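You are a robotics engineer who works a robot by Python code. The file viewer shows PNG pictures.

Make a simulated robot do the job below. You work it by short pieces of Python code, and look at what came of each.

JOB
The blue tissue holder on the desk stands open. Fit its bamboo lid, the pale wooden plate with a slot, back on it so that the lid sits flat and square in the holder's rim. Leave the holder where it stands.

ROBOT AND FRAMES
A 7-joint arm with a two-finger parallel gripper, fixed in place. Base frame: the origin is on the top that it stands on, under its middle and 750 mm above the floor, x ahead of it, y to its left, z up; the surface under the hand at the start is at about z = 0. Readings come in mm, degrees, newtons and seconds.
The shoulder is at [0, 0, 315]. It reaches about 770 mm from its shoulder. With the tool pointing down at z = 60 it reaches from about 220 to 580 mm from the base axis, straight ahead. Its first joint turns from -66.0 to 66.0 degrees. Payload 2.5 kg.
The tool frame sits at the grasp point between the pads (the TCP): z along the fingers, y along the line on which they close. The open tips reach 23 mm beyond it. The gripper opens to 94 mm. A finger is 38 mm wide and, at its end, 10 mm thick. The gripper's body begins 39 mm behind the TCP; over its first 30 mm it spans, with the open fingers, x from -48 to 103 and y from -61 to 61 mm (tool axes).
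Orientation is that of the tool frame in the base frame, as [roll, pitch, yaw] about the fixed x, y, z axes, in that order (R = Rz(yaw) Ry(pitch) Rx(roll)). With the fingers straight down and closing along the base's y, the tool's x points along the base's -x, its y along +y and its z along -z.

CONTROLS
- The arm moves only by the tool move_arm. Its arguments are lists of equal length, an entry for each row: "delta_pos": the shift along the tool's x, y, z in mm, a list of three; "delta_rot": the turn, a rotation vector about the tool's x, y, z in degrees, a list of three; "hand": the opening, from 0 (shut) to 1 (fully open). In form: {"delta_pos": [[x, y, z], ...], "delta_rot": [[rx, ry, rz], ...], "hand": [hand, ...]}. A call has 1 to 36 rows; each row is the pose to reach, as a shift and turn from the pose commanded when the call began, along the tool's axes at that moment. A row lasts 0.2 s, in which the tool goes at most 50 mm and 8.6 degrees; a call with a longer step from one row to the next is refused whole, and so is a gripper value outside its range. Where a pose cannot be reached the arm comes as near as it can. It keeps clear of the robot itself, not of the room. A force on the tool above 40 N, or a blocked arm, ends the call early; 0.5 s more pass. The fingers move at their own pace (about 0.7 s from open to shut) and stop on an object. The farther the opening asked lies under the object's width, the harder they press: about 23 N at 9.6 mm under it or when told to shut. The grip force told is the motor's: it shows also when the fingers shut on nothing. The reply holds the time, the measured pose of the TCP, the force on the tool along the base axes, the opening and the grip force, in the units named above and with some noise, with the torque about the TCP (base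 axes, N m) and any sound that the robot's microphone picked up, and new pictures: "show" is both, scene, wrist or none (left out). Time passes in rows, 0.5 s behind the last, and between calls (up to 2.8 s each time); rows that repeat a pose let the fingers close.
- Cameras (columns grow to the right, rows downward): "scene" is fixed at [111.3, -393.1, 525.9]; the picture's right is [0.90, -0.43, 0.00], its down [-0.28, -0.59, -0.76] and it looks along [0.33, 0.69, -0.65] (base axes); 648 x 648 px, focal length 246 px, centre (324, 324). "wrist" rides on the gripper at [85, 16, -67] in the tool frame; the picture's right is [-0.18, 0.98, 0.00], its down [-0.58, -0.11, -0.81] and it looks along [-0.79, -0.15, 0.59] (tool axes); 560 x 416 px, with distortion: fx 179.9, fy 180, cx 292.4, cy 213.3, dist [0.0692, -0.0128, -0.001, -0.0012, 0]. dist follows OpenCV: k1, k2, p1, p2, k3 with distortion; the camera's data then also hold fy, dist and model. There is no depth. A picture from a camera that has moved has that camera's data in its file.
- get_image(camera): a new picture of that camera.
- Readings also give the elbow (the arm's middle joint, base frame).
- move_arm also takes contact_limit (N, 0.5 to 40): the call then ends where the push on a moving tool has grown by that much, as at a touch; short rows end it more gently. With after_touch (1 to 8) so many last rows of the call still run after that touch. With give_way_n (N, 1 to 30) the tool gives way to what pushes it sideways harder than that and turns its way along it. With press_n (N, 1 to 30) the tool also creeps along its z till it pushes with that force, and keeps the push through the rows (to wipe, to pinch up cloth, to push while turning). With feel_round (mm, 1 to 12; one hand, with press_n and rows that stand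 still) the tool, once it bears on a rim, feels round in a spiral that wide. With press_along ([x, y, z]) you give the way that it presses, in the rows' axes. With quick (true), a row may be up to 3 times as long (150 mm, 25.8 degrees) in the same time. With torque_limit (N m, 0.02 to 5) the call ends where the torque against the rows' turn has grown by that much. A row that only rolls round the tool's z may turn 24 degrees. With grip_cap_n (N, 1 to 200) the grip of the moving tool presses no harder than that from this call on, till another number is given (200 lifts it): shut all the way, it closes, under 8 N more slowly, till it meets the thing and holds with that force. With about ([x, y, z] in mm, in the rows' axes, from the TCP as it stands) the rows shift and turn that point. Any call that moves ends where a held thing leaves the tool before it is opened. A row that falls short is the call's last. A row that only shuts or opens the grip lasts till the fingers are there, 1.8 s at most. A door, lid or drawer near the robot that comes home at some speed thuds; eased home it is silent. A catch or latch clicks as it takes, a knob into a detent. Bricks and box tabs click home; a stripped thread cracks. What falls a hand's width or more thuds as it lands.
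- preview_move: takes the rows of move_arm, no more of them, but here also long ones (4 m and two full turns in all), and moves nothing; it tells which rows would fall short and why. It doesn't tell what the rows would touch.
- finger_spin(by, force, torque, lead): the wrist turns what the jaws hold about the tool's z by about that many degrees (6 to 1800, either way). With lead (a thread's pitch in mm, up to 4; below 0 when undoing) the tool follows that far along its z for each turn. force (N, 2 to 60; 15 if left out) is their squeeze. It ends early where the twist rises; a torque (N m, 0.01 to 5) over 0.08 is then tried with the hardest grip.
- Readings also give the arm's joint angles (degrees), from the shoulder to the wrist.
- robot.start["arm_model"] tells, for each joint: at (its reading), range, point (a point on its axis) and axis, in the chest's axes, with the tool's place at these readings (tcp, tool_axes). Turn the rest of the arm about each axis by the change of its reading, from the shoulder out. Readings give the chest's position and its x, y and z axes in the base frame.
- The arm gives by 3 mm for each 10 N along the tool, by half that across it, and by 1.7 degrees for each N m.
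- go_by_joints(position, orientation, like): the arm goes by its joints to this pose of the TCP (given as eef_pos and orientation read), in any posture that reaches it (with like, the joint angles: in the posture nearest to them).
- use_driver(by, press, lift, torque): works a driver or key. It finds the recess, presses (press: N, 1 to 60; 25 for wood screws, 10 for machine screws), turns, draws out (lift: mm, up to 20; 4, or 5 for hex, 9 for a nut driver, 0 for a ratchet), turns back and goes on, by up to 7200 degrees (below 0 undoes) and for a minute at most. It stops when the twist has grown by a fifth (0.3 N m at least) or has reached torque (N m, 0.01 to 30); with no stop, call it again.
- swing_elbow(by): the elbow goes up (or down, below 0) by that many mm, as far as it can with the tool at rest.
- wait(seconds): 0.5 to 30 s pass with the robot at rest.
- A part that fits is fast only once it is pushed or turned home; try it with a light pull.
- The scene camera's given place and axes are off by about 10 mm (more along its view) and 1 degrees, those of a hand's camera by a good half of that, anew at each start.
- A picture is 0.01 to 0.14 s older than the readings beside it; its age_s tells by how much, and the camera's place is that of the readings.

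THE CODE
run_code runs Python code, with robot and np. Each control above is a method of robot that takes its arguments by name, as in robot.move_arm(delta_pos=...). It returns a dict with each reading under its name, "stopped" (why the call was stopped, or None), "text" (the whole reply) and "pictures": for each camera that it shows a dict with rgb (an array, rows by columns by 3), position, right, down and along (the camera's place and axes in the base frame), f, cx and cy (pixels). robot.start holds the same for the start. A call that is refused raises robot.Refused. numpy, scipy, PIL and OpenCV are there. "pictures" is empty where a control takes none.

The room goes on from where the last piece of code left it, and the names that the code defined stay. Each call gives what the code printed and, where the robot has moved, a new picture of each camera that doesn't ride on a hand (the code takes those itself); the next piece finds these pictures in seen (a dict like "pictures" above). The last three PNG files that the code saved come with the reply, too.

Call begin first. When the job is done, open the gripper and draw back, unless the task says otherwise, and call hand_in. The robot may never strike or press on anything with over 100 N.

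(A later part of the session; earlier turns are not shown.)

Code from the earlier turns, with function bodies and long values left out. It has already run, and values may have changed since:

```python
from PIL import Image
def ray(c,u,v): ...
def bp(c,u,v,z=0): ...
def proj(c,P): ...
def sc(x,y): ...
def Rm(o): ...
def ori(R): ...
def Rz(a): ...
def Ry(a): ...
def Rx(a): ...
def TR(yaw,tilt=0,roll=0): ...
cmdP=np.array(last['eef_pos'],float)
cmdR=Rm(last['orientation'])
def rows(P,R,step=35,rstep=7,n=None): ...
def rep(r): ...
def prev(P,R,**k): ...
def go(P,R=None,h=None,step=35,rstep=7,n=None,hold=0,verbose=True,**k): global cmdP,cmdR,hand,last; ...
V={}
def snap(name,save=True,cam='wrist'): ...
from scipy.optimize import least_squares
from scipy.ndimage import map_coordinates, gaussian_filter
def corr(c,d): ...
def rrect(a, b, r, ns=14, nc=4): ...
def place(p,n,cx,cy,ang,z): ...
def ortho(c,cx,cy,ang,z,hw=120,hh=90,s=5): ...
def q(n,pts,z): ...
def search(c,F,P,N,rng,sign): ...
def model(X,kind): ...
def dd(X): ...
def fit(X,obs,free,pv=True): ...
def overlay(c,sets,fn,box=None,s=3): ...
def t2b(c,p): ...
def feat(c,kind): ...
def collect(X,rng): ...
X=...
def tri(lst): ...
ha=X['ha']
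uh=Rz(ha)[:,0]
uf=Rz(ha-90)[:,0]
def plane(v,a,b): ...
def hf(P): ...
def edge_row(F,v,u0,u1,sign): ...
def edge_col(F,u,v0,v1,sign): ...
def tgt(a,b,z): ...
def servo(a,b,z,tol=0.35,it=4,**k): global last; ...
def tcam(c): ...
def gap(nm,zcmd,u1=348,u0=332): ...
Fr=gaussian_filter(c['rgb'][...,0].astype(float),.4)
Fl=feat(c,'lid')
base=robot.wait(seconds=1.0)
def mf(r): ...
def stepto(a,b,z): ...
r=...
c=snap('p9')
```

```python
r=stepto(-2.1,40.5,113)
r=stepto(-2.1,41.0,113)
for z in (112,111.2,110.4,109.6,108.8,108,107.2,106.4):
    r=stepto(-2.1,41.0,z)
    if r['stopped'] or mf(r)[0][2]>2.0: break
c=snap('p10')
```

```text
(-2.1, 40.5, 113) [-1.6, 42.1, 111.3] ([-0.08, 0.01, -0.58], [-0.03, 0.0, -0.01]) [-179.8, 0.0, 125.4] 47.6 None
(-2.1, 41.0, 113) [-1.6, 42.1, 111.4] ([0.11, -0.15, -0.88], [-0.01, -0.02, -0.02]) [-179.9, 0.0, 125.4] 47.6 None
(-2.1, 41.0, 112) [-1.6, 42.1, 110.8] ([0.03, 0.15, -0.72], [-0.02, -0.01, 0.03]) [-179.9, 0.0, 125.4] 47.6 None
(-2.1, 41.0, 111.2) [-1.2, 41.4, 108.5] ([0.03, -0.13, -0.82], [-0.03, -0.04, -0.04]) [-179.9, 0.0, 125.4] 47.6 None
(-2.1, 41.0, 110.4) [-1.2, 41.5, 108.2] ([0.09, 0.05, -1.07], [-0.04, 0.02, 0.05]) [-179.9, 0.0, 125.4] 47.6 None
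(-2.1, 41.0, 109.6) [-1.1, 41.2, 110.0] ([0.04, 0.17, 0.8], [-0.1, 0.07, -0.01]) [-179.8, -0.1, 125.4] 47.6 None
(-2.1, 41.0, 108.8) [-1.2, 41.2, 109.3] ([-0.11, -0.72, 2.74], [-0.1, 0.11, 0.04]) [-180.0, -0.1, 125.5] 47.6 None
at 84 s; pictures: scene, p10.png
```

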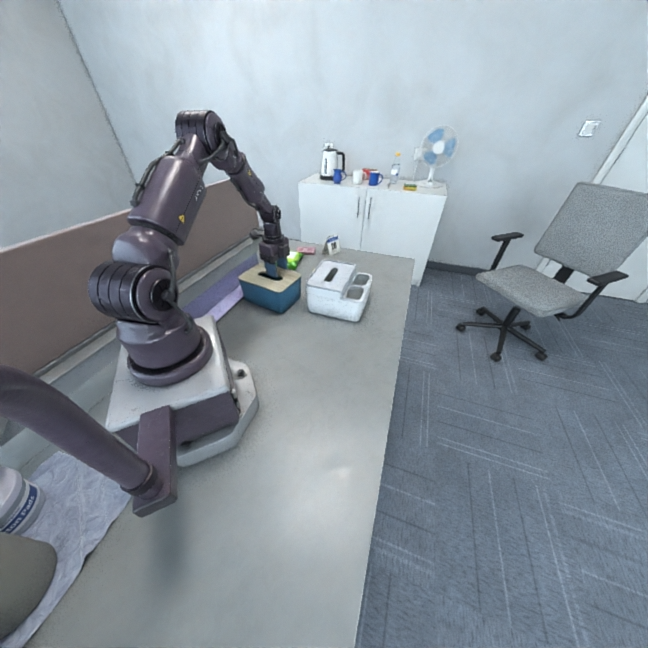

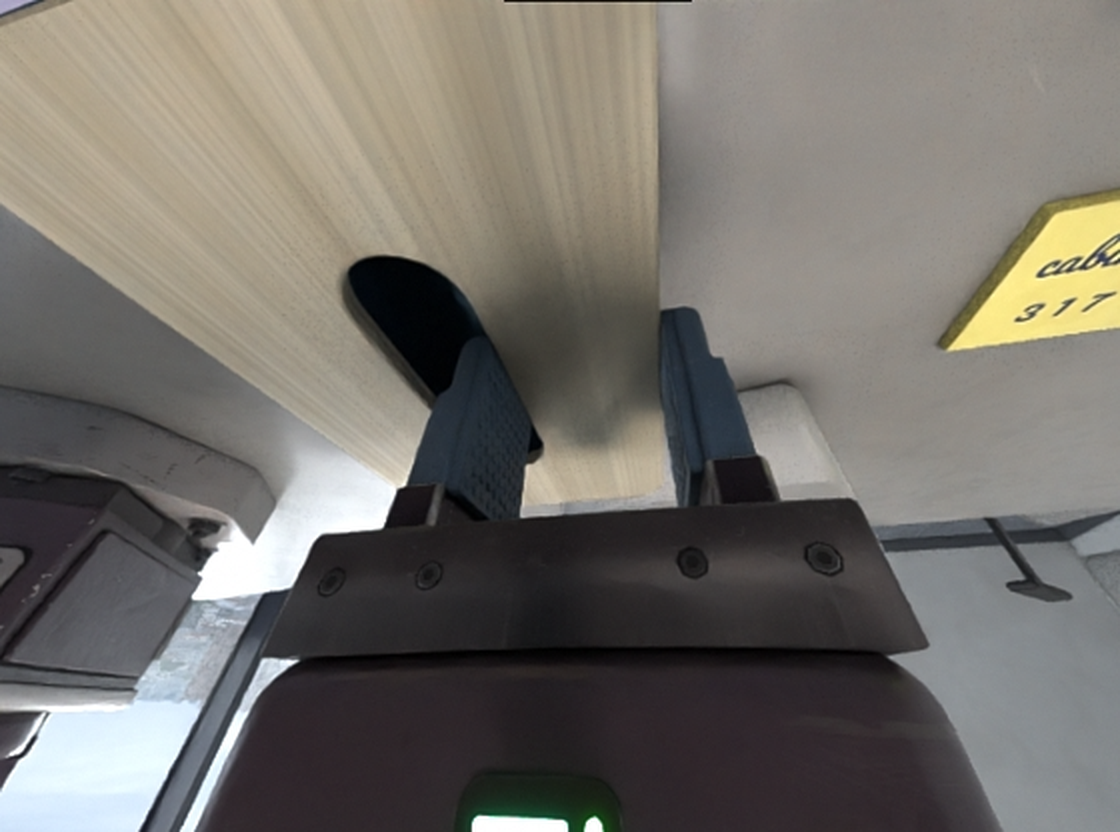

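```python
r=stepto(-2.1,40.3,108.8)
for z in (108.1,107.4,106.7,106.0):
    r=stepto(-2.1,40.3,z)
    if r['stopped'] or mf(r)[0][2]>7.0: break
c=snap('p11')
```

```text
(-2.1, 40.3, 108.8) [-1.3, 41.1, 109.2] ([0.69, 0.88, 3.96], [-0.14, 0.01, 0.0]) [179.9, -0.1, 125.4] 47.6 None
(-2.1, 40.3, 108.1) [-1.1, 40.7, 109.2] ([-0.57, 0.91, 4.48], [-0.17, 0.01, -0.01]) [179.9, -0.1, 125.3] 47.6 None
(-2.1, 40.3, 107.4) [-0.9, 41.0, 109.2] ([-1.77, -1.03, 7.07], [-0.15, 0.13, -0.04]) [180.0, -0.1, 125.3] 47.6 None
at 87 s; pictures: scene, p11.png
```

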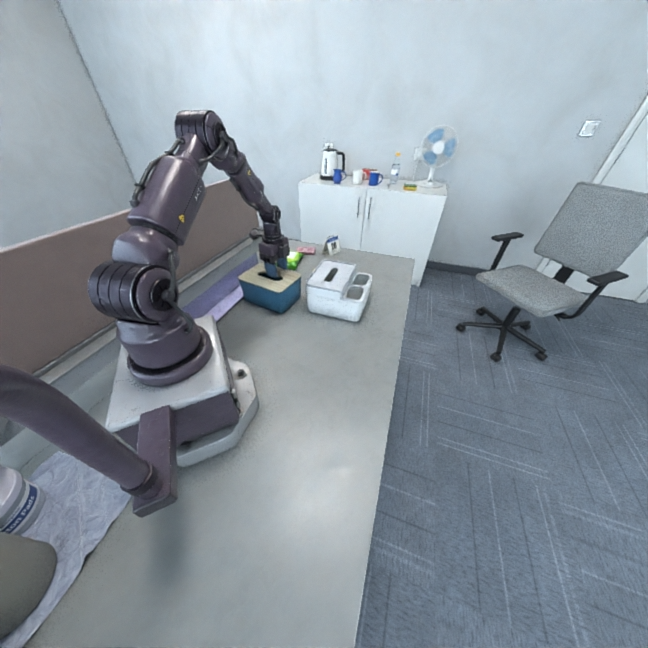

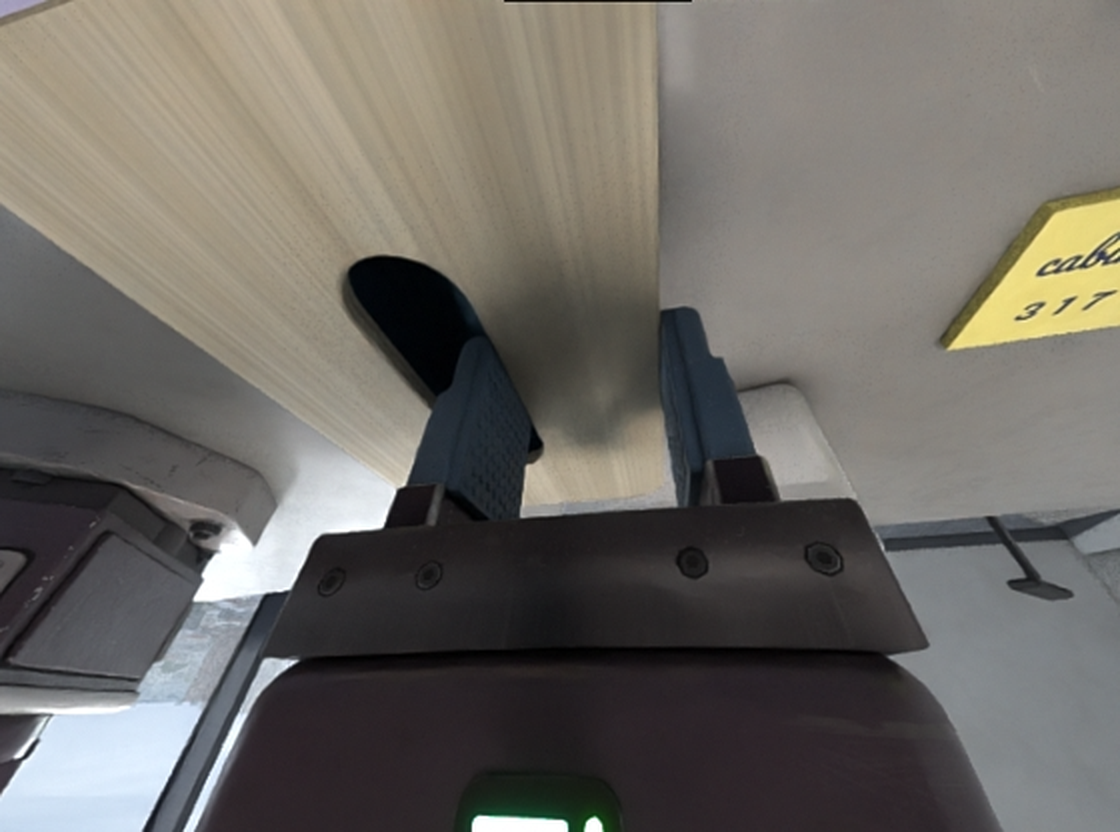

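```python
r=stepto(-2.1,40.4,109.6)
c=snap('r0',save=False)
r=go(cmdP,cmdR,h=0.55,hold=4);print(r['text'])
r=go(cmdP,cmdR,h=0.66,hold=4)
c=snap('r1')
a=V['r0']['rgb'].astype(float).mean(2);b=c['rgb'].astype(float).mean(2)
Image.fromarray(np.dstack([a,b,b]).astype(np.uint8)).crop((0,0,420,270)).resize((1260,810),Image.LANCZOS).save('d.png')
```

```text
(-2.1, 40.4, 109.6) [-1.1, 41.5, 109.5] ([0.23, 0.57, 0.99], [-0.09, 0.12, 0.01]) [-179.8, -0.1, 125.3] 47.6 None
t 89.9 P [298.9, 377.9, 109.2] O [-179.8, -0.1, 125.8] F [0.2, 0.2, -0.2] T [0.03, -0.03, -0.01] w 51.7 g 0.0 J [-53.1, 52.3, -2.2, 83.8, 2.7, 44.1, 104.0] stop None
clock: 89.9
eef_pos: [298.9, 377.9, 109.2]
orientation: [-179.8, -0.1, 125.8]
contact_force: [0.2, 0.2, -0.2]
mean force: [-0.16, -0.03, 0.03]
wrist_torque: [0.03, -0.03, -0.01]
width: 51.7
gripper_force: 0.0
joint angles: [-53.1, 52.3, -2.2, 83.8, 2.7, 44.1, 104.0]
elbow: [155.9, 202.4, 477.8]
joints allow a turn about the tool's z of: [80.0, -320.0]
chest position: [-0.0, 0.9, 315.5]
chest axes: [[1.0, 0.0, 0.0], [0.0, 1.0, 0.0], [0.0, 0.0, 1.0]]
t 91.3 P [298.8, 378.0, 109.2] O [-179.8, -0.1, 125.8] F [0.3, 1.2, 0.4] T [-0.02, 0.01, 0.03] w 61.7 g 0.1 J [-53.1, 52.3, -2.2, 83.8, 2.7, 44.1, 104.0] stop None
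at 91 s; pictures: scene, r1.png, d.png
```

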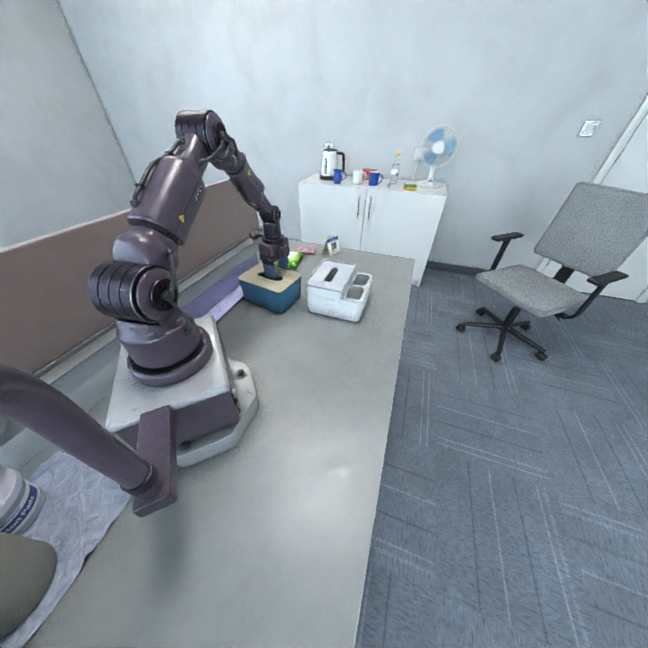

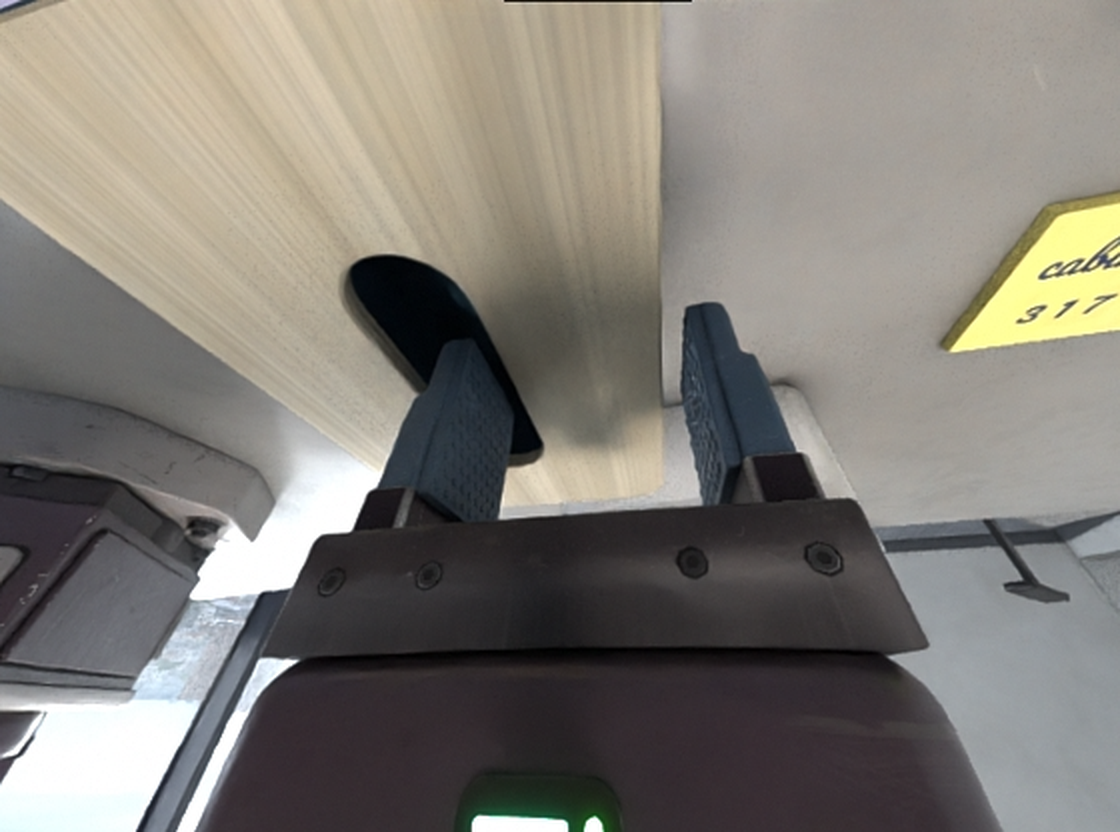

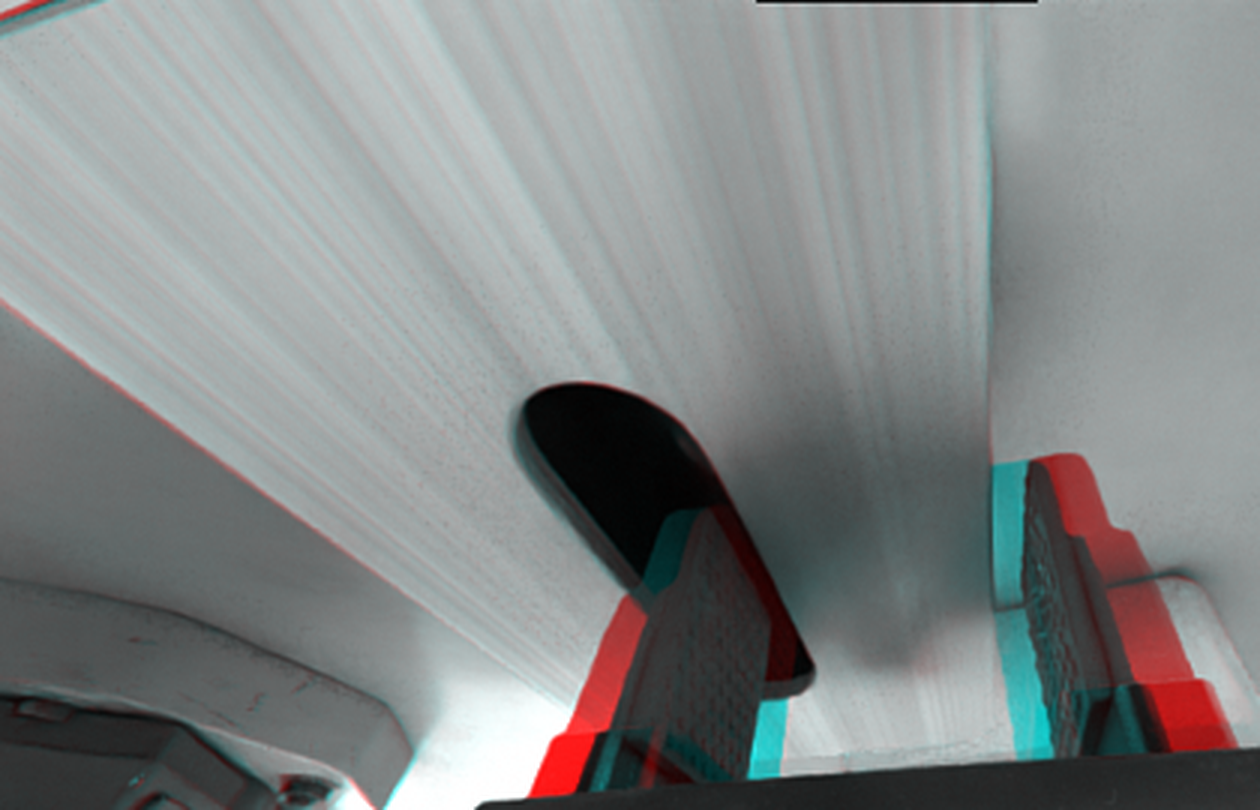

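```python
go(cmdP+[0,0,20],cmdR,n=4,contact_limit=3)
go(cmdP+[0,0,70],cmdR,step=25)
go([270,350,205],TR(-10,5),h=1.0)
go([235,365,175],TR(48,10),hold=2)
c=snap('f1')
go([195,265,150],TR(45,0),hold=0)
go([180,245,100],TR(42,0),step=15,hold=3,contact_limit=4)
c=snap('f2')
```

```text
t 92.5 P [298.4, 377.8, 129.5] O [-179.9, -0.1, 125.8] F [-0.5, 0.2, 0.3] T [-0.03, 0.03, 0.0] w 61.7 g 0.1 J [-53.2, 49.7, -2.4, 84.2, 2.7, 46.3, 104.1] stop None
t 93.6 P [300.7, 377.2, 198.7] O [-179.9, -0.1, 125.8] F [-0.7, 1.0, -0.4] T [0.01, 0.0, -0.01] w 61.7 g 0.1 J [-53.4, 42.1, -2.9, 83.0, 2.6, 55.1, 104.1] stop None
t 95.3 P [270.4, 351.6, 204.6] O [-179.8, -4.9, 170.3] F [-0.1, -0.2, 0.2] T [0.01, -0.02, 0.03] w 93.8 g 0.1 J [-43.9, 36.6, 9.5, 92.3, -1.6, 54.0, 62.5] stop None
t 97.6 P [236.0, 364.6, 172.9] O [179.9, -10.3, -132.0] F [-0.5, -0.3, 0.4] T [0.02, -0.01, 0.02] w 93.8 g 0.1 J [-42.0, 44.0, 20.8, 89.1, -14.1, 60.0, 18.8] stop None
t 98.9 P [195.0, 266.8, 148.4] O [180.0, 0.1, -135.0] F [-0.3, 0.0, 0.5] T [0.0, -0.03, 0.01] w 93.8 g 0.0 J [-38.0, 28.3, 17.9, 124.1, -17.1, 29.7, 23.7] stop None
t 101.8 P [181.7, 245.5, 99.6] O [179.9, 0.1, -137.8] F [0.2, 0.1, -0.5] T [0.0, -0.03, 0.01] w 93.8 g 0.0 J [-43.5, 34.4, 11.2, 128.9, -20.7, 18.3, 30.5] stop None
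at 102 s; pictures: scene, f1.png, f2.png
```

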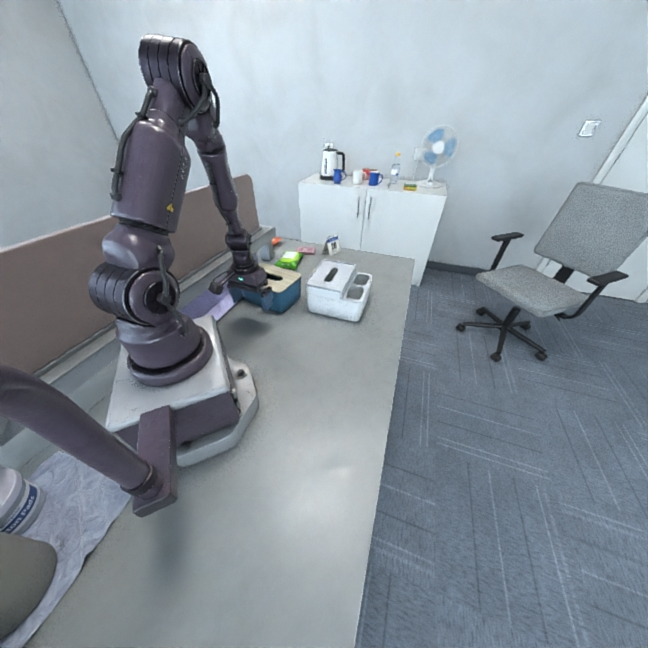

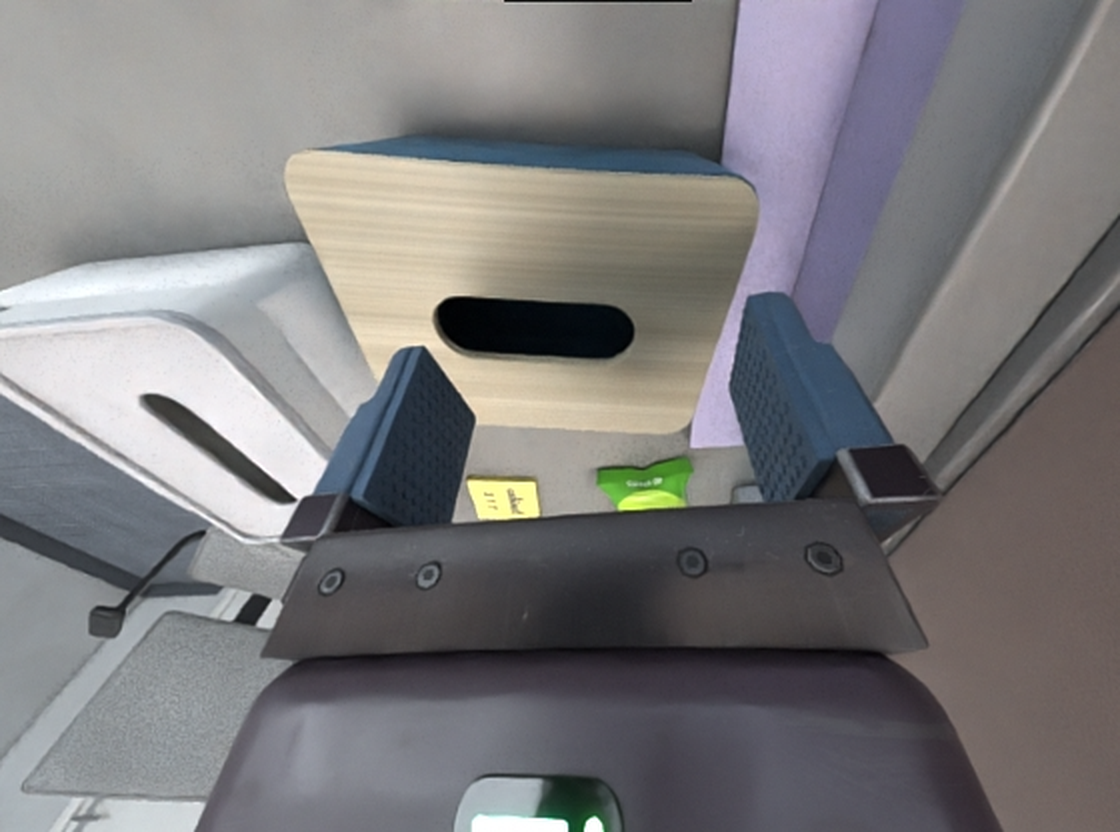

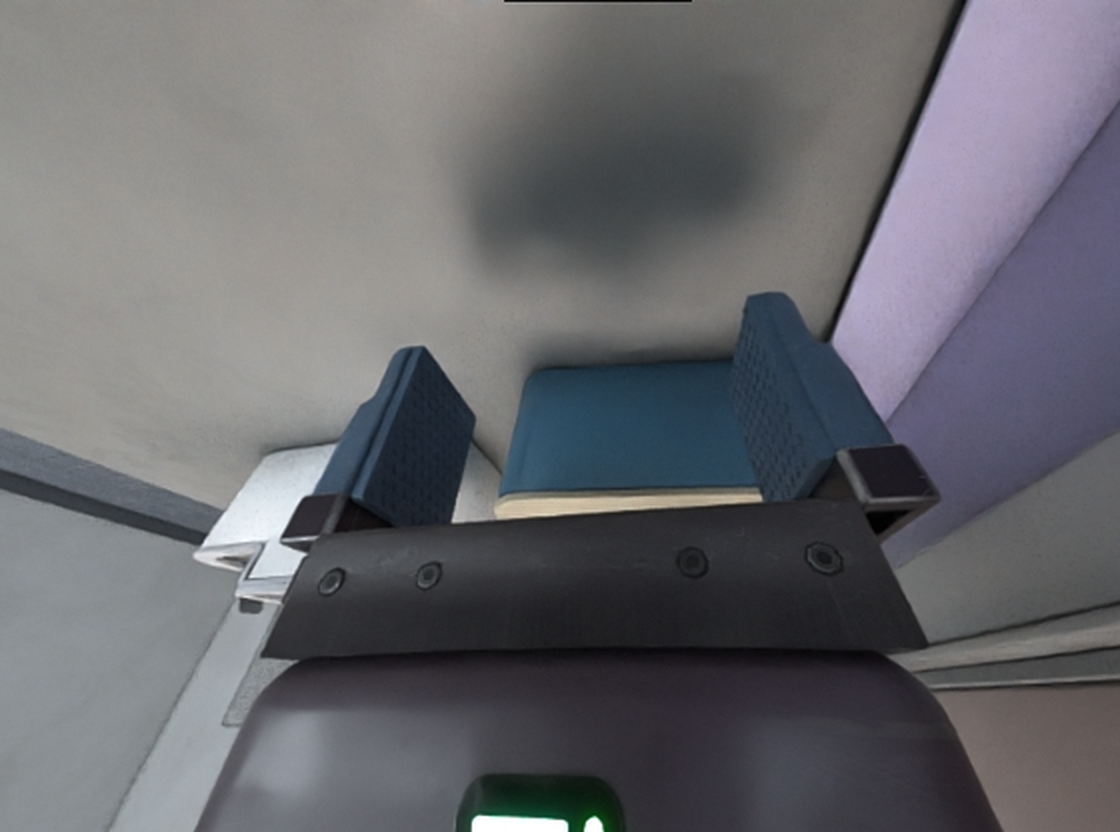

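```python
P=tgt(-5,-118,108);R=TR(42,-20)
prev(P,R)
go(P,R,step=10,rstep=3,hold=3,contact_limit=4)
c=snap('f3')
Image.fromarray(c['rgb']).crop((150,130,450,270)).resize((1500,700),Image.LANCZOS).save('o1.png')
```

```text
every row is in reach
t 104.9 P [172.5, 283.6, 106.2] O [-179.9, 20.0, -137.8] F [-0.5, 1.4, -0.4] T [-0.01, -0.01, 0.0] w 93.8 g 0.0 J [-47.0, 33.5, 16.3, 135.1, -115.3, 16.2, 130.6] stop None
at 105 s; pictures: scene, f3.png, o1.png
```

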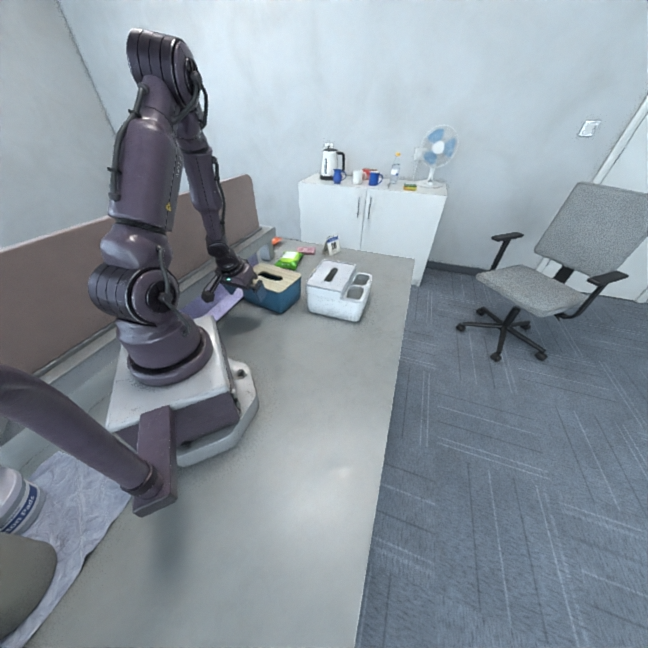

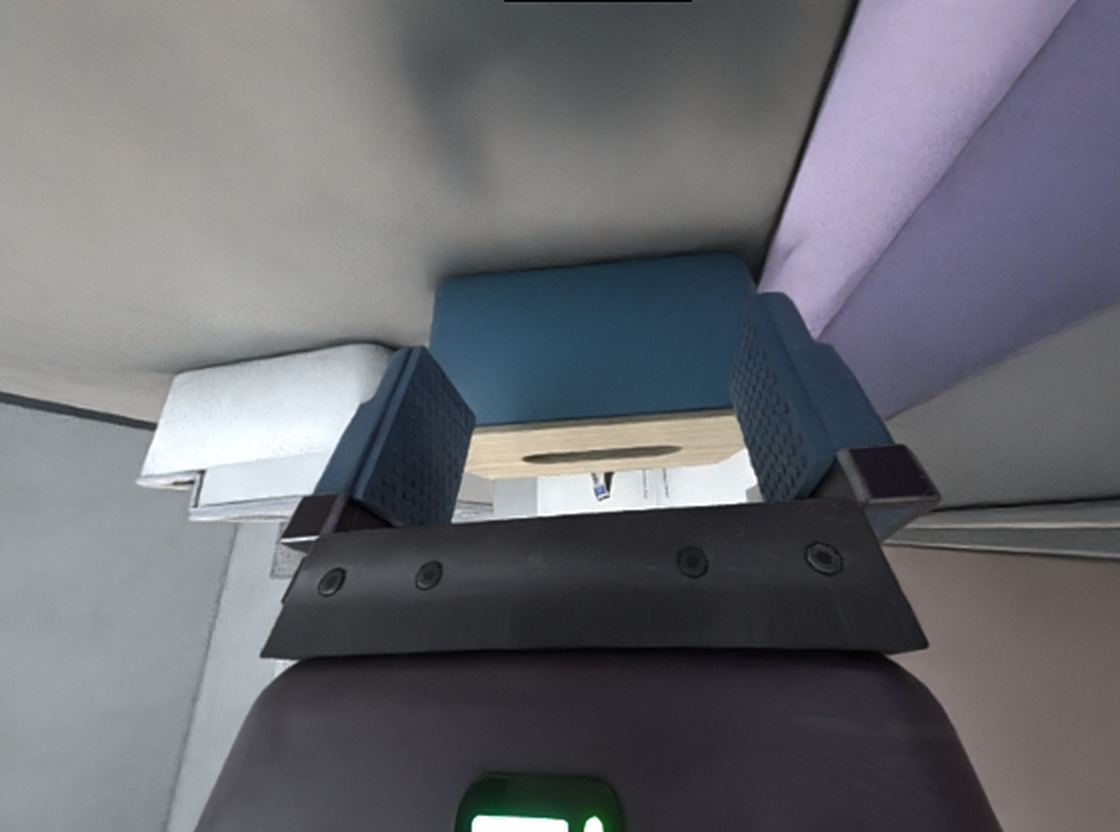

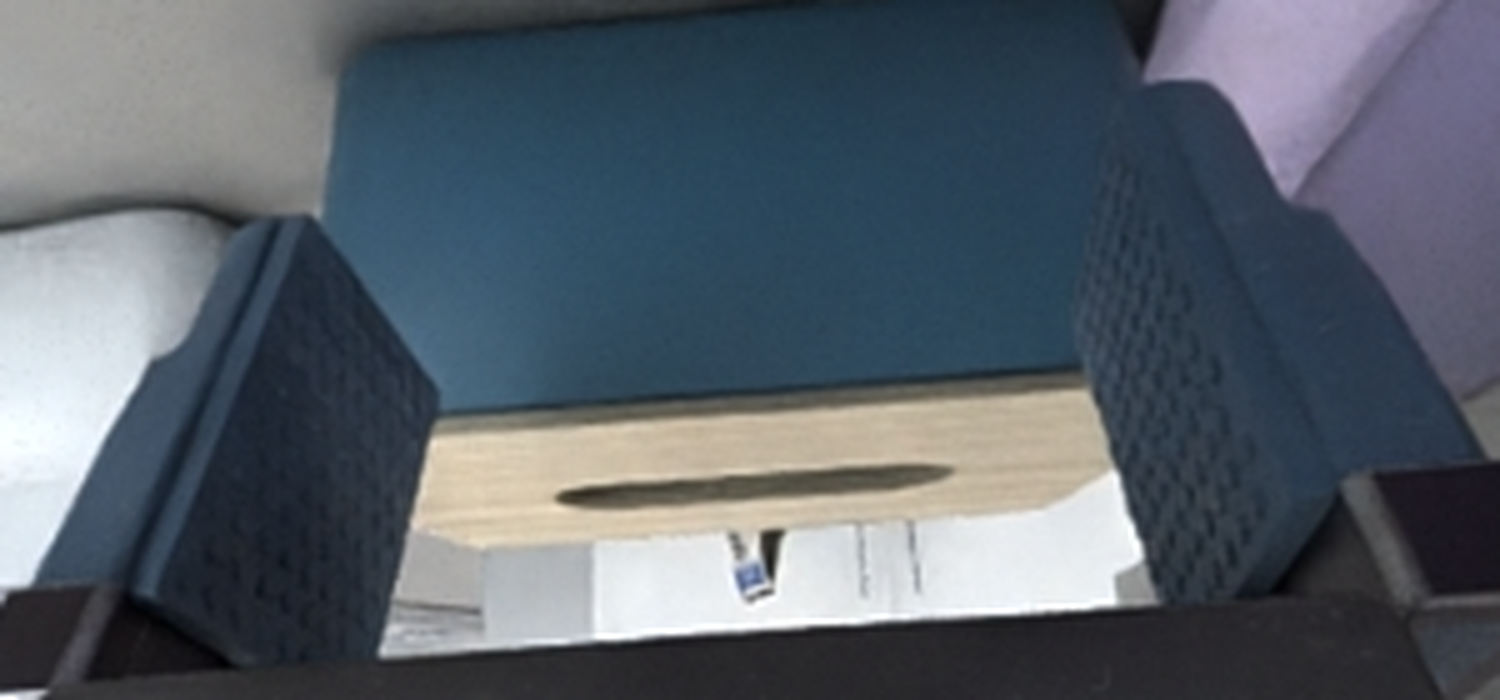

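```python
go(tgt(-5,-118,150),TR(42,-10),step=10,rstep=3)
go(tgt(-5,-80,175),TR(38,0),step=10,rstep=3,h=0.0,hold=2)
Rq=TR(ha-90)
go(tgt(-58,-36,150),Rq,step=15,hold=2)
c=snap('f4')
```

```text
t 106.4 P [171.1, 282.9, 150.1] O [179.8, 10.2, -138.1] F [-0.1, 0.7, 0.2] T [0.03, 0.01, -0.02] w 93.8 g 0.0 J [-31.8, 27.9, 31.8, 130.1, -49.1, 23.1, 62.6] stop None
t 107.9 P [202.4, 305.4, 174.1] O [-179.9, -0.2, -141.8] F [-0.3, 0.4, 0.2] T [0.01, 0.0, -0.02] w 0.0 g 15.9 J [-22.4, 34.8, 41.4, 115.0, -33.6, 43.0, 46.4] stop None
t 109.5 P [269.3, 287.1, 149.5] O [-179.9, -0.4, -144.5] F [-0.1, 0.2, 0.4] T [-0.02, 0.0, 0.0] w 0.0 g 16.5 J [-17.6, 41.1, 37.0, 108.4, -35.4, 42.9, 39.4] stop None
at 109 s; pictures: scene, f4.png
```

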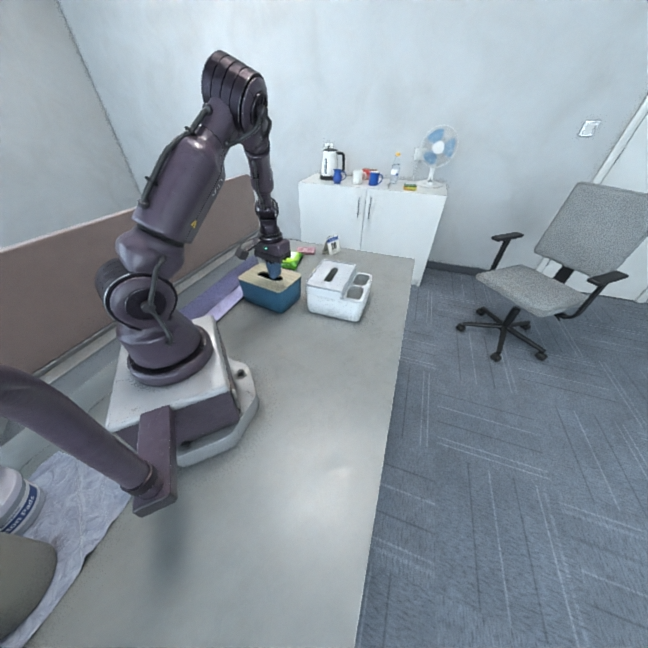

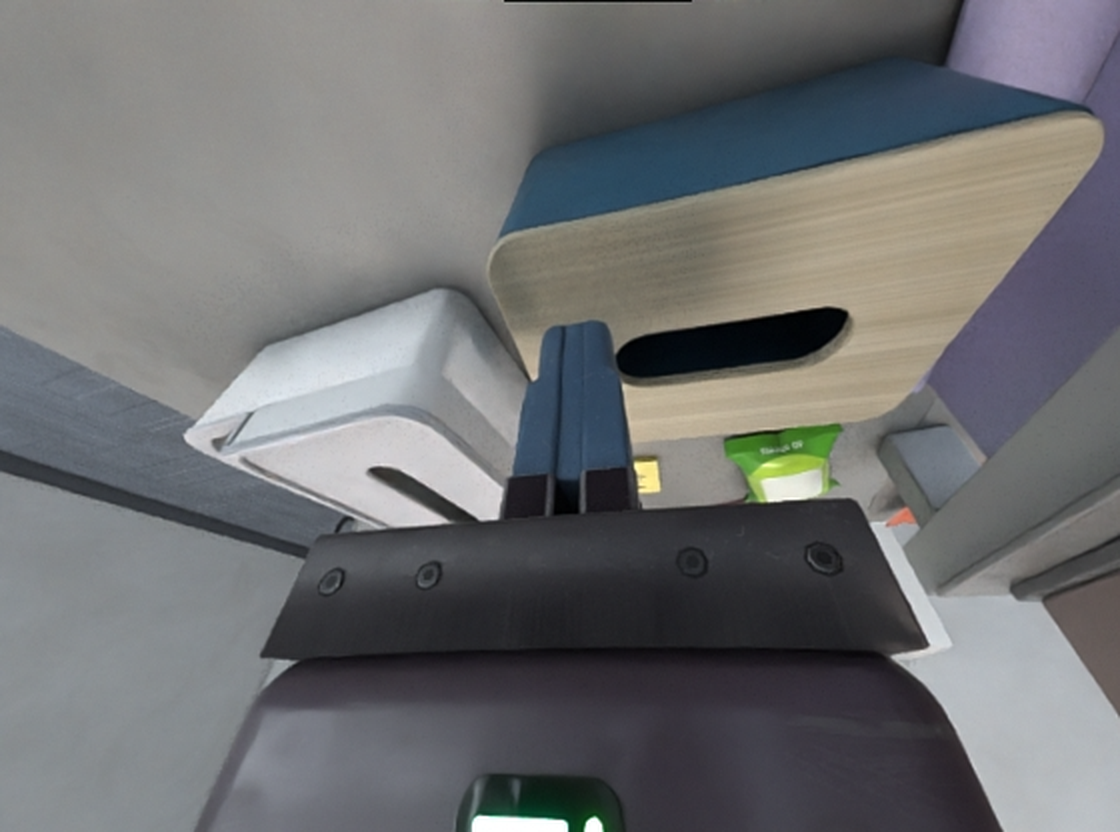

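```python
Rq=TR(45)
def probe(a,b):
    go(tgt(a,b,130),Rq,step=20,hold=1,verbose=False)
    go(tgt(a,b,120),Rq,n=3,hold=1,verbose=False,contact_limit=4)
    o=[]
    for z in np.arange(119,108,-1.0):
        r=go(tgt(a,b,z),Rq,n=1,hold=3,verbose=False)
        f=mf(r)[0][2];o.append((float(z),f,r['eef_pos'][2]))
        if 'sound' in r['text']: print(r['text'])
        if r['stopped'] or f>9: break
    print((a,b),o)
    go(tgt(a,b,130),Rq,n=2,verbose=False)
probe(-55,-38);probe(-55,38)
```

```text
(-55, -38) [(119.0, 0.01, 118.5), (118.0, 0.25, 117.2), (117.0, -0.03, 116.7), (116.0, 0.48, 115.2), (115.0, 2.33, 115.2), (114.0, 5.46, 115.6), (113.0, 8.11, 115.6), (112.0, 10.48, 115.6)]
(-55, 38) [(119.0, -0.61, 116.9), (118.0, -0.12, 117.0), (117.0, -0.16, 115.9), (116.0, 0.71, 115.2), (115.0, 2.44, 115.2), (114.0, 4.71, 115.2), (113.0, 7.73, 115.2), (112.0, 9.61, 115.1)]
at 130 s; pictures: scene
```

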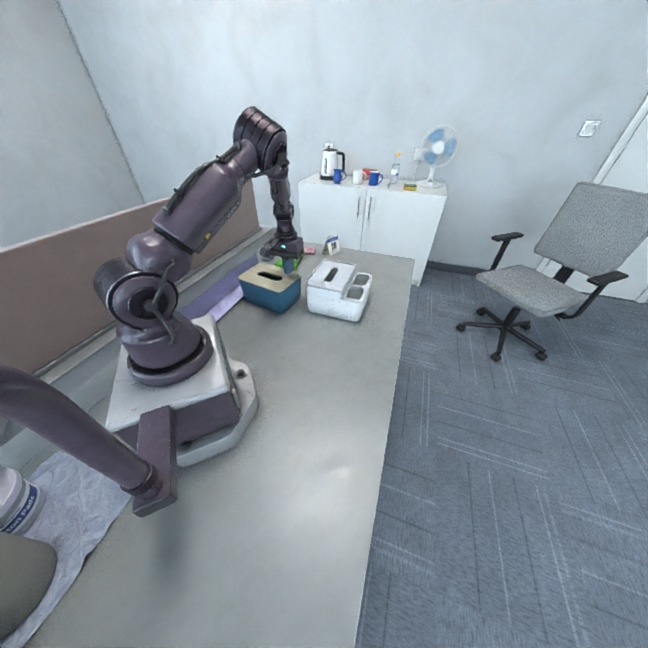

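```python
probe(50,38);probe(50,-38)
go(tgt(0,-30,190),TR(46,10),step=20,h=1.0,hold=3)
c=snap('f5')
```

```text
(50, 38) [(119.0, -0.13, 116.7), (118.0, -0.39, 116.2), (117.0, 0.86, 114.8), (116.0, 2.36, 114.8), (115.0, 4.81, 114.8), (114.0, 6.88, 114.8), (113.0, 6.86, 114.8), (112.0, 9.32, 114.8)]
(50, -38) [(119.0, 0.4, 118.6), (118.0, -0.03, 117.8), (117.0, 0.53, 116.4), (116.0, 1.14, 116.4), (115.0, 2.91, 116.4), (114.0, 5.11, 116.4), (113.0, 7.51, 116.4), (112.0, 10.2, 116.4)]
t 152.0 P [239.7, 339.6, 189.7] O [179.8, -10.3, -133.9] F [0.4, -0.1, 0.6] T [0.01, 0.01, 0.01] w 94.0 g 0.0 J [-24.4, 45.0, 42.0, 94.6, -29.0, 63.2, 29.9] stop None
at 152 s; pictures: scene, f5.png
```

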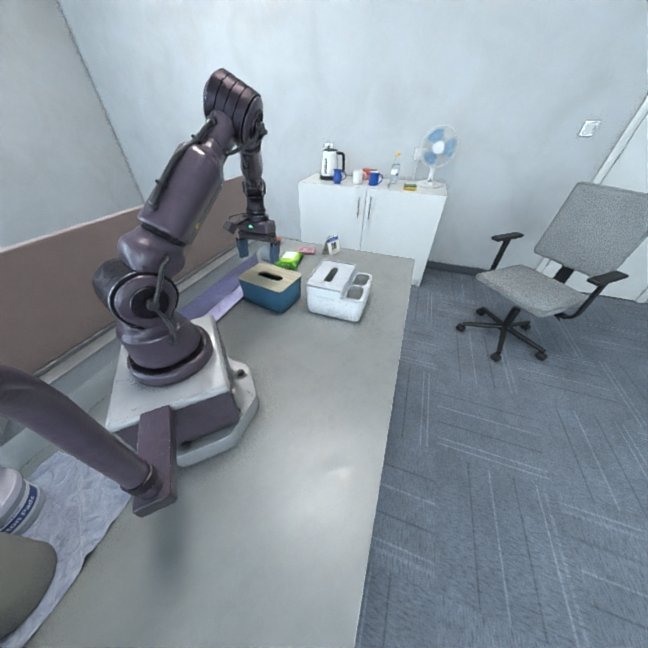

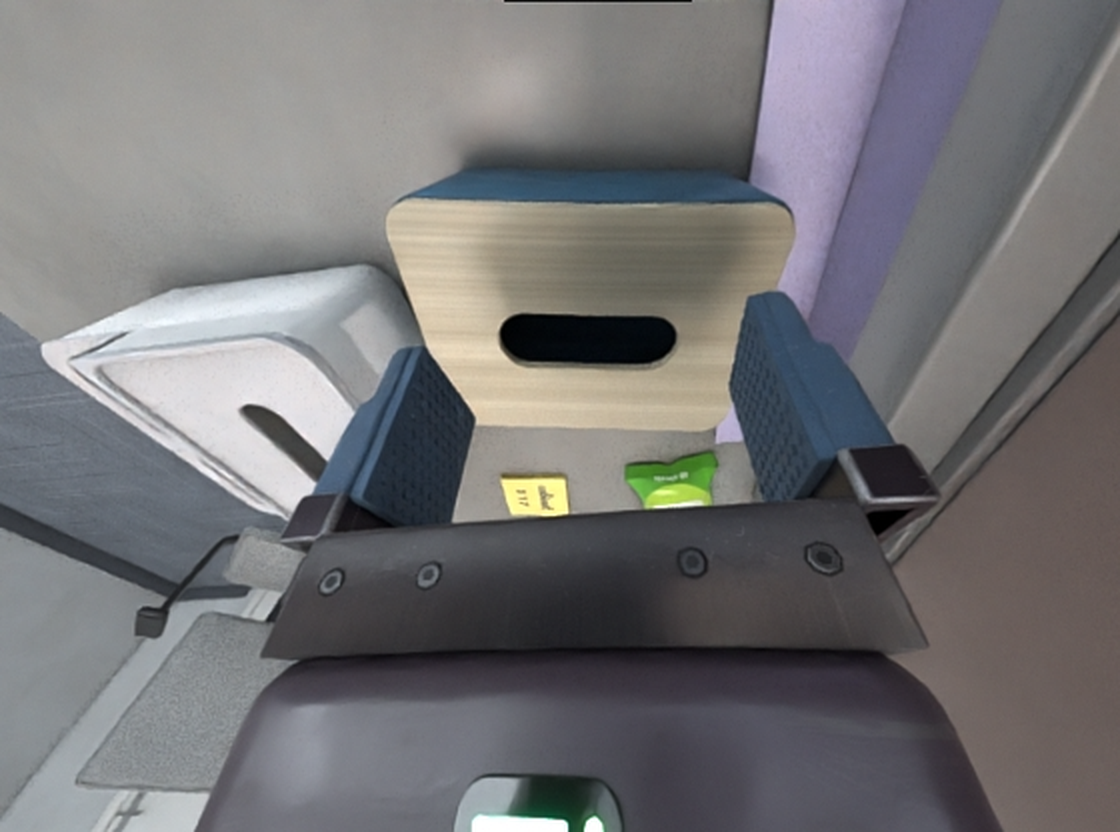

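```python
go(tgt(20,20,150),Rq,step=20,h=0.0,hold=3)
def probe(a,b,fm=15):
    go(tgt(a,b,130),Rq,step=20,hold=1,verbose=False)
    go(tgt(a,b,120),Rq,n=3,hold=1,verbose=False,contact_limit=4)
    o=[]
    for z in np.arange(118,106,-1.0):
        r=go(tgt(a,b,z),Rq,n=1,hold=3,verbose=False)
        f=mf(r)[0][2];o.append((float(z),f))
        if 'sound' in r['text']: print(r['text'])
        if r['stopped'] or f>fm: break
    print((a,b),o)
    go(tgt(a,b,130),Rq,n=2,verbose=False)
probe(50,38);probe(-55,38);probe(50,38,5)
```

```text
t 153.5 P [269.2, 383.8, 149.3] O [179.8, -0.1, -134.8] F [-0.7, 0.1, 0.6] T [-0.02, 0.04, -0.03] w 0.4 g 17.6 J [-30.3, 51.6, 36.8, 88.2, -36.0, 52.5, 33.9] stop None
clock: 163.7
eef_pos: [266.9, 417.6, 115.4]
orientation: [180.0, 0.0, -134.9]
contact_force: [0.1, -3.0, 14.2]
mean force: [-0.44, -3.96, 13.7]
wrist_torque: [-0.13, -0.02, 0.02]
width: 0.4
gripper_force: 17.8
joint angles: [-35.8, 59.8, 35.6, 78.9, -38.6, 53.7, 35.7]
elbow: [211.6, 172.2, 445.9]
joints allow a turn about the tool's z of: [160.0, -220.0]
chest position: [-0.0, 0.9, 315.5]
chest axes: [[1.0, 0.0, 0.0001], [0.0, 1.0, 0.0001], [-0.0001, -0.0001, 1.0]]
clock: 164.6
eef_pos: [267.0, 418.1, 115.4]
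orientation: [180.0, 0.0, -134.9]
contact_force: [-1.4, -6.3, 28.4]
mean force: [-1.25, -6.58, 28.04]
wrist_torque: [-0.29, 0.08, 0.0]
width: 0.4
gripper_force: 17.7
joint angles: [-35.9, 59.8, 35.5, 78.7, -38.5, 53.7, 35.7]
elbow: [213.0, 172.4, 443.0]
joints allow a turn about the tool's z of: [160.0, -220.0]
chest position: [-0.0, 0.8, 315.5]
chest axes: [[1.0, 0.0, 0.0002], [0.0, 1.0, 0.0003], [-0.0002, -0.0003, 1.0]]
(50, 38) [(118.0, -0.12), (117.0, 0.1), (116.0, 1.86), (115.0, 1.94), (114.0, 4.77), (113.0, 7.06), (112.0, 9.32), (111.0, 11.69), (110.0, 13.7), (109.0, 28.04)]
clock: 165.5
eef_pos: [266.4, 417.9, 115.6]
orientation: [180.0, 0.0, -135.4]
contact_force: [0.1, 0.2, -0.1]
wrist_torque: [0.02, -0.01, 0.01]
width: 0.4
gripper_force: 18.4
joint angles: [-35.7, 59.4, 35.3, 79.4, -38.2, 53.4, 36.1]
elbow: [210.4, 171.6, 448.7]
joints allow a turn about the tool's z of: [160.0, -220.0]
chest position: [-0.0, 0.9, 315.5]
chest axes: [[1.0, 0.0, 0.0], [0.0, 1.0, 0.0], [0.0, 0.0, 1.0]]
clock: 176.3
eef_pos: [327.7, 332.6, 115.5]
orientation: [-180.0, -0.1, -134.7]
contact_force: [-2.4, -1.8, 9.8]
mean force: [-2.11, -1.74, 9.65]
wrist_torque: [-0.07, 0.03, 0.02]
width: 0.4
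gripper_force: 18.3
joint angles: [-21.3, 55.4, 35.6, 88.6, -39.3, 49.0, 26.4]
elbow: [233.7, 109.5, 463.3]
joints allow a turn about the tool's z of: [190.0, -210.0]
chest position: [-0.0, 0.9, 315.5]
chest axes: [[1.0, 0.0, 0.0001], [0.0, 1.0, 0.0001], [-0.0001, -0.0001, 1.0]]
clock: 177.2
eef_pos: [327.9, 332.8, 115.4]
orientation: [-180.0, -0.1, -134.8]
contact_force: [-2.9, -3.3, 24.9]
mean force: [-3.06, -3.31, 25.09]
wrist_torque: [-0.16, 0.18, 0.17]
width: 0.4
gripper_force: 18.0
joint angles: [-21.4, 55.4, 35.5, 88.6, -39.2, 49.0, 26.5]
elbow: [236.1, 108.9, 464.0]
joints allow a turn about the tool's z of: [190.0, -210.0]
chest position: [-0.0, 0.9, 315.5]
chest axes: [[1.0, 0.0, 0.0002], [0.0, 1.0, 0.0002], [-0.0002, -0.0002, 1.0]]
(-55, 38) [(118.0, -0.45), (117.0, -0.12), (116.0, -0.01), (115.0, 0.02), (114.0, -0.06), (113.0, 2.64), (112.0, 5.16), (111.0, 7.57), (110.0, 9.65), (109.0, 25.09)]
clock: 178.0
eef_pos: [327.4, 329.8, 121.2]
orientation: [180.0, -0.1, -135.1]
contact_force: [0.3, -0.7, 0.3]
wrist_torque: [-0.02, -0.03, 0.04]
width: 0.4
gripper_force: 18.0
joint angles: [-21.2, 54.6, 35.6, 89.2, -38.7, 49.1, 26.5]
elbow: [234.2, 108.9, 471.2]
joints allow a turn about the tool's z of: [190.0, -210.0]
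chest position: [-0.0, 0.9, 315.5]
chest axes: [[1.0, 0.0, 0.0], [0.0, 1.0, 0.0], [0.0, 0.0, 1.0]]
(50, 38) [(118.0, -0.12), (117.0, -0.15), (116.0, 2.17), (115.0, 5.0), (114.0, 7.66)]
at 186 s; pictures: scene
```

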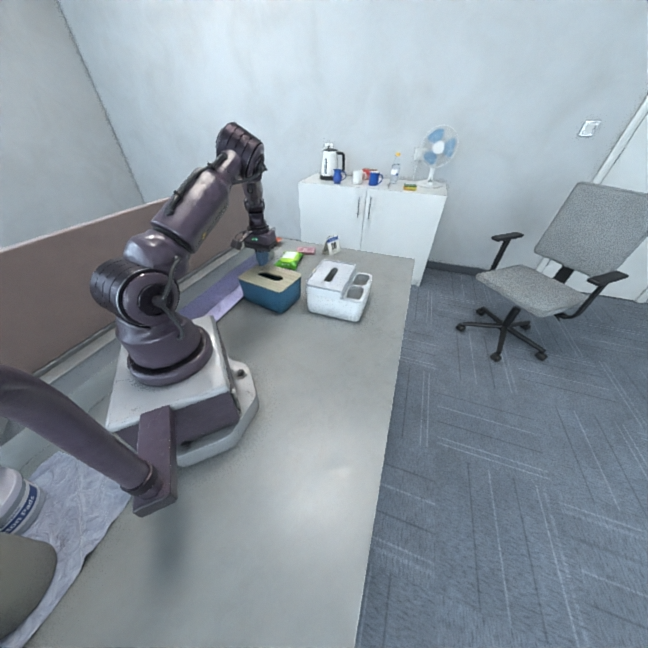

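```python
go(tgt(0,10,200),Rq,step=20,h=1.0)
go([270,380,270],TR(50,25),hold=3)
c=snap('e1',save=False)
go([320,350,230],TR(120,15))
go([345,300,205],TR(130,5),hold=3)
c=snap('e2',save=False)
Image.fromarray(V['e1']['rgb']).crop((200,50,400,210)).resize((1200,960),Image.LANCZOS).save('o1.png')
Image.fromarray(V['e2']['rgb']).crop((230,100,450,270)).resize((1320,1020),Image.LANCZOS).save('o2.png')
def fitlid(v,x0):
    c=corr(V[v],dd(X));F=feat(c,'lid');x=np.array(x0,float)
    p,n=rrect(X['lA'],X['lB'],X['lr'])
    for rng in (4,2):
        P,N=place(p,n,x[0],x[1],x[2],92);o,nn,ok=search(c,F,P,N,rng,-1)
        x=least_squares(lambda x:((proj(c,place(p,n,x[0],x[1],x[2],92)[0])-o)*nn).sum(1)[ok],x,loss='soft_l1',f_scale=.5).x
    print(v,ok.sum(),np.round(x-x0,2).tolist())
for v in ['f1','f5','e1','e2']: fitlid(v,[X['hx'],X['hy'],X['ha']])
```

```text
t 187.4 P [271.8, 362.8, 198.2] O [179.8, 0.2, -135.2] F [0.3, -0.3, 0.5] T [0.03, 0.0, 0.01] w 93.4 g 0.1 J [-25.2, 44.1, 40.4, 92.0, -32.8, 56.0, 31.5] stop None
t 188.8 P [269.0, 382.2, 267.2] O [-180.0, -24.9, -129.9] F [-0.4, -0.4, 0.5] T [-0.02, -0.03, -0.01] w 93.4 g 0.1 J [-35.1, 55.1, 41.0, 58.7, -24.9, 100.1, 20.0] stop None
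t 191.5 P [318.1, 351.7, 227.7] O [-179.7, -14.9, -60.0] F [0.8, -0.5, -0.6] T [-0.01, -0.02, 0.02] w 93.4 g 0.0 J [-23.3, 51.1, 49.4, 79.7, -50.3, 78.4, -39.6] stop None
t 192.8 P [342.1, 302.1, 202.0] O [-179.8, -5.2, -50.3] F [0.3, -0.1, 0.8] T [0.0, 0.0, 0.0] w 93.4 g 0.0 J [-7.2, 51.0, 55.5, 90.8, -50.6, 66.1, -53.3] stop None
f1 61 [-0.39, -1.32, -0.24]
f5 50 [1.51, 0.38, -0.25]
e1 71 [2.08, 1.08, -0.31]
e2 62 [2.55, -1.94, -0.29]
at 193 s; pictures: scene, o1.png, o2.png
```

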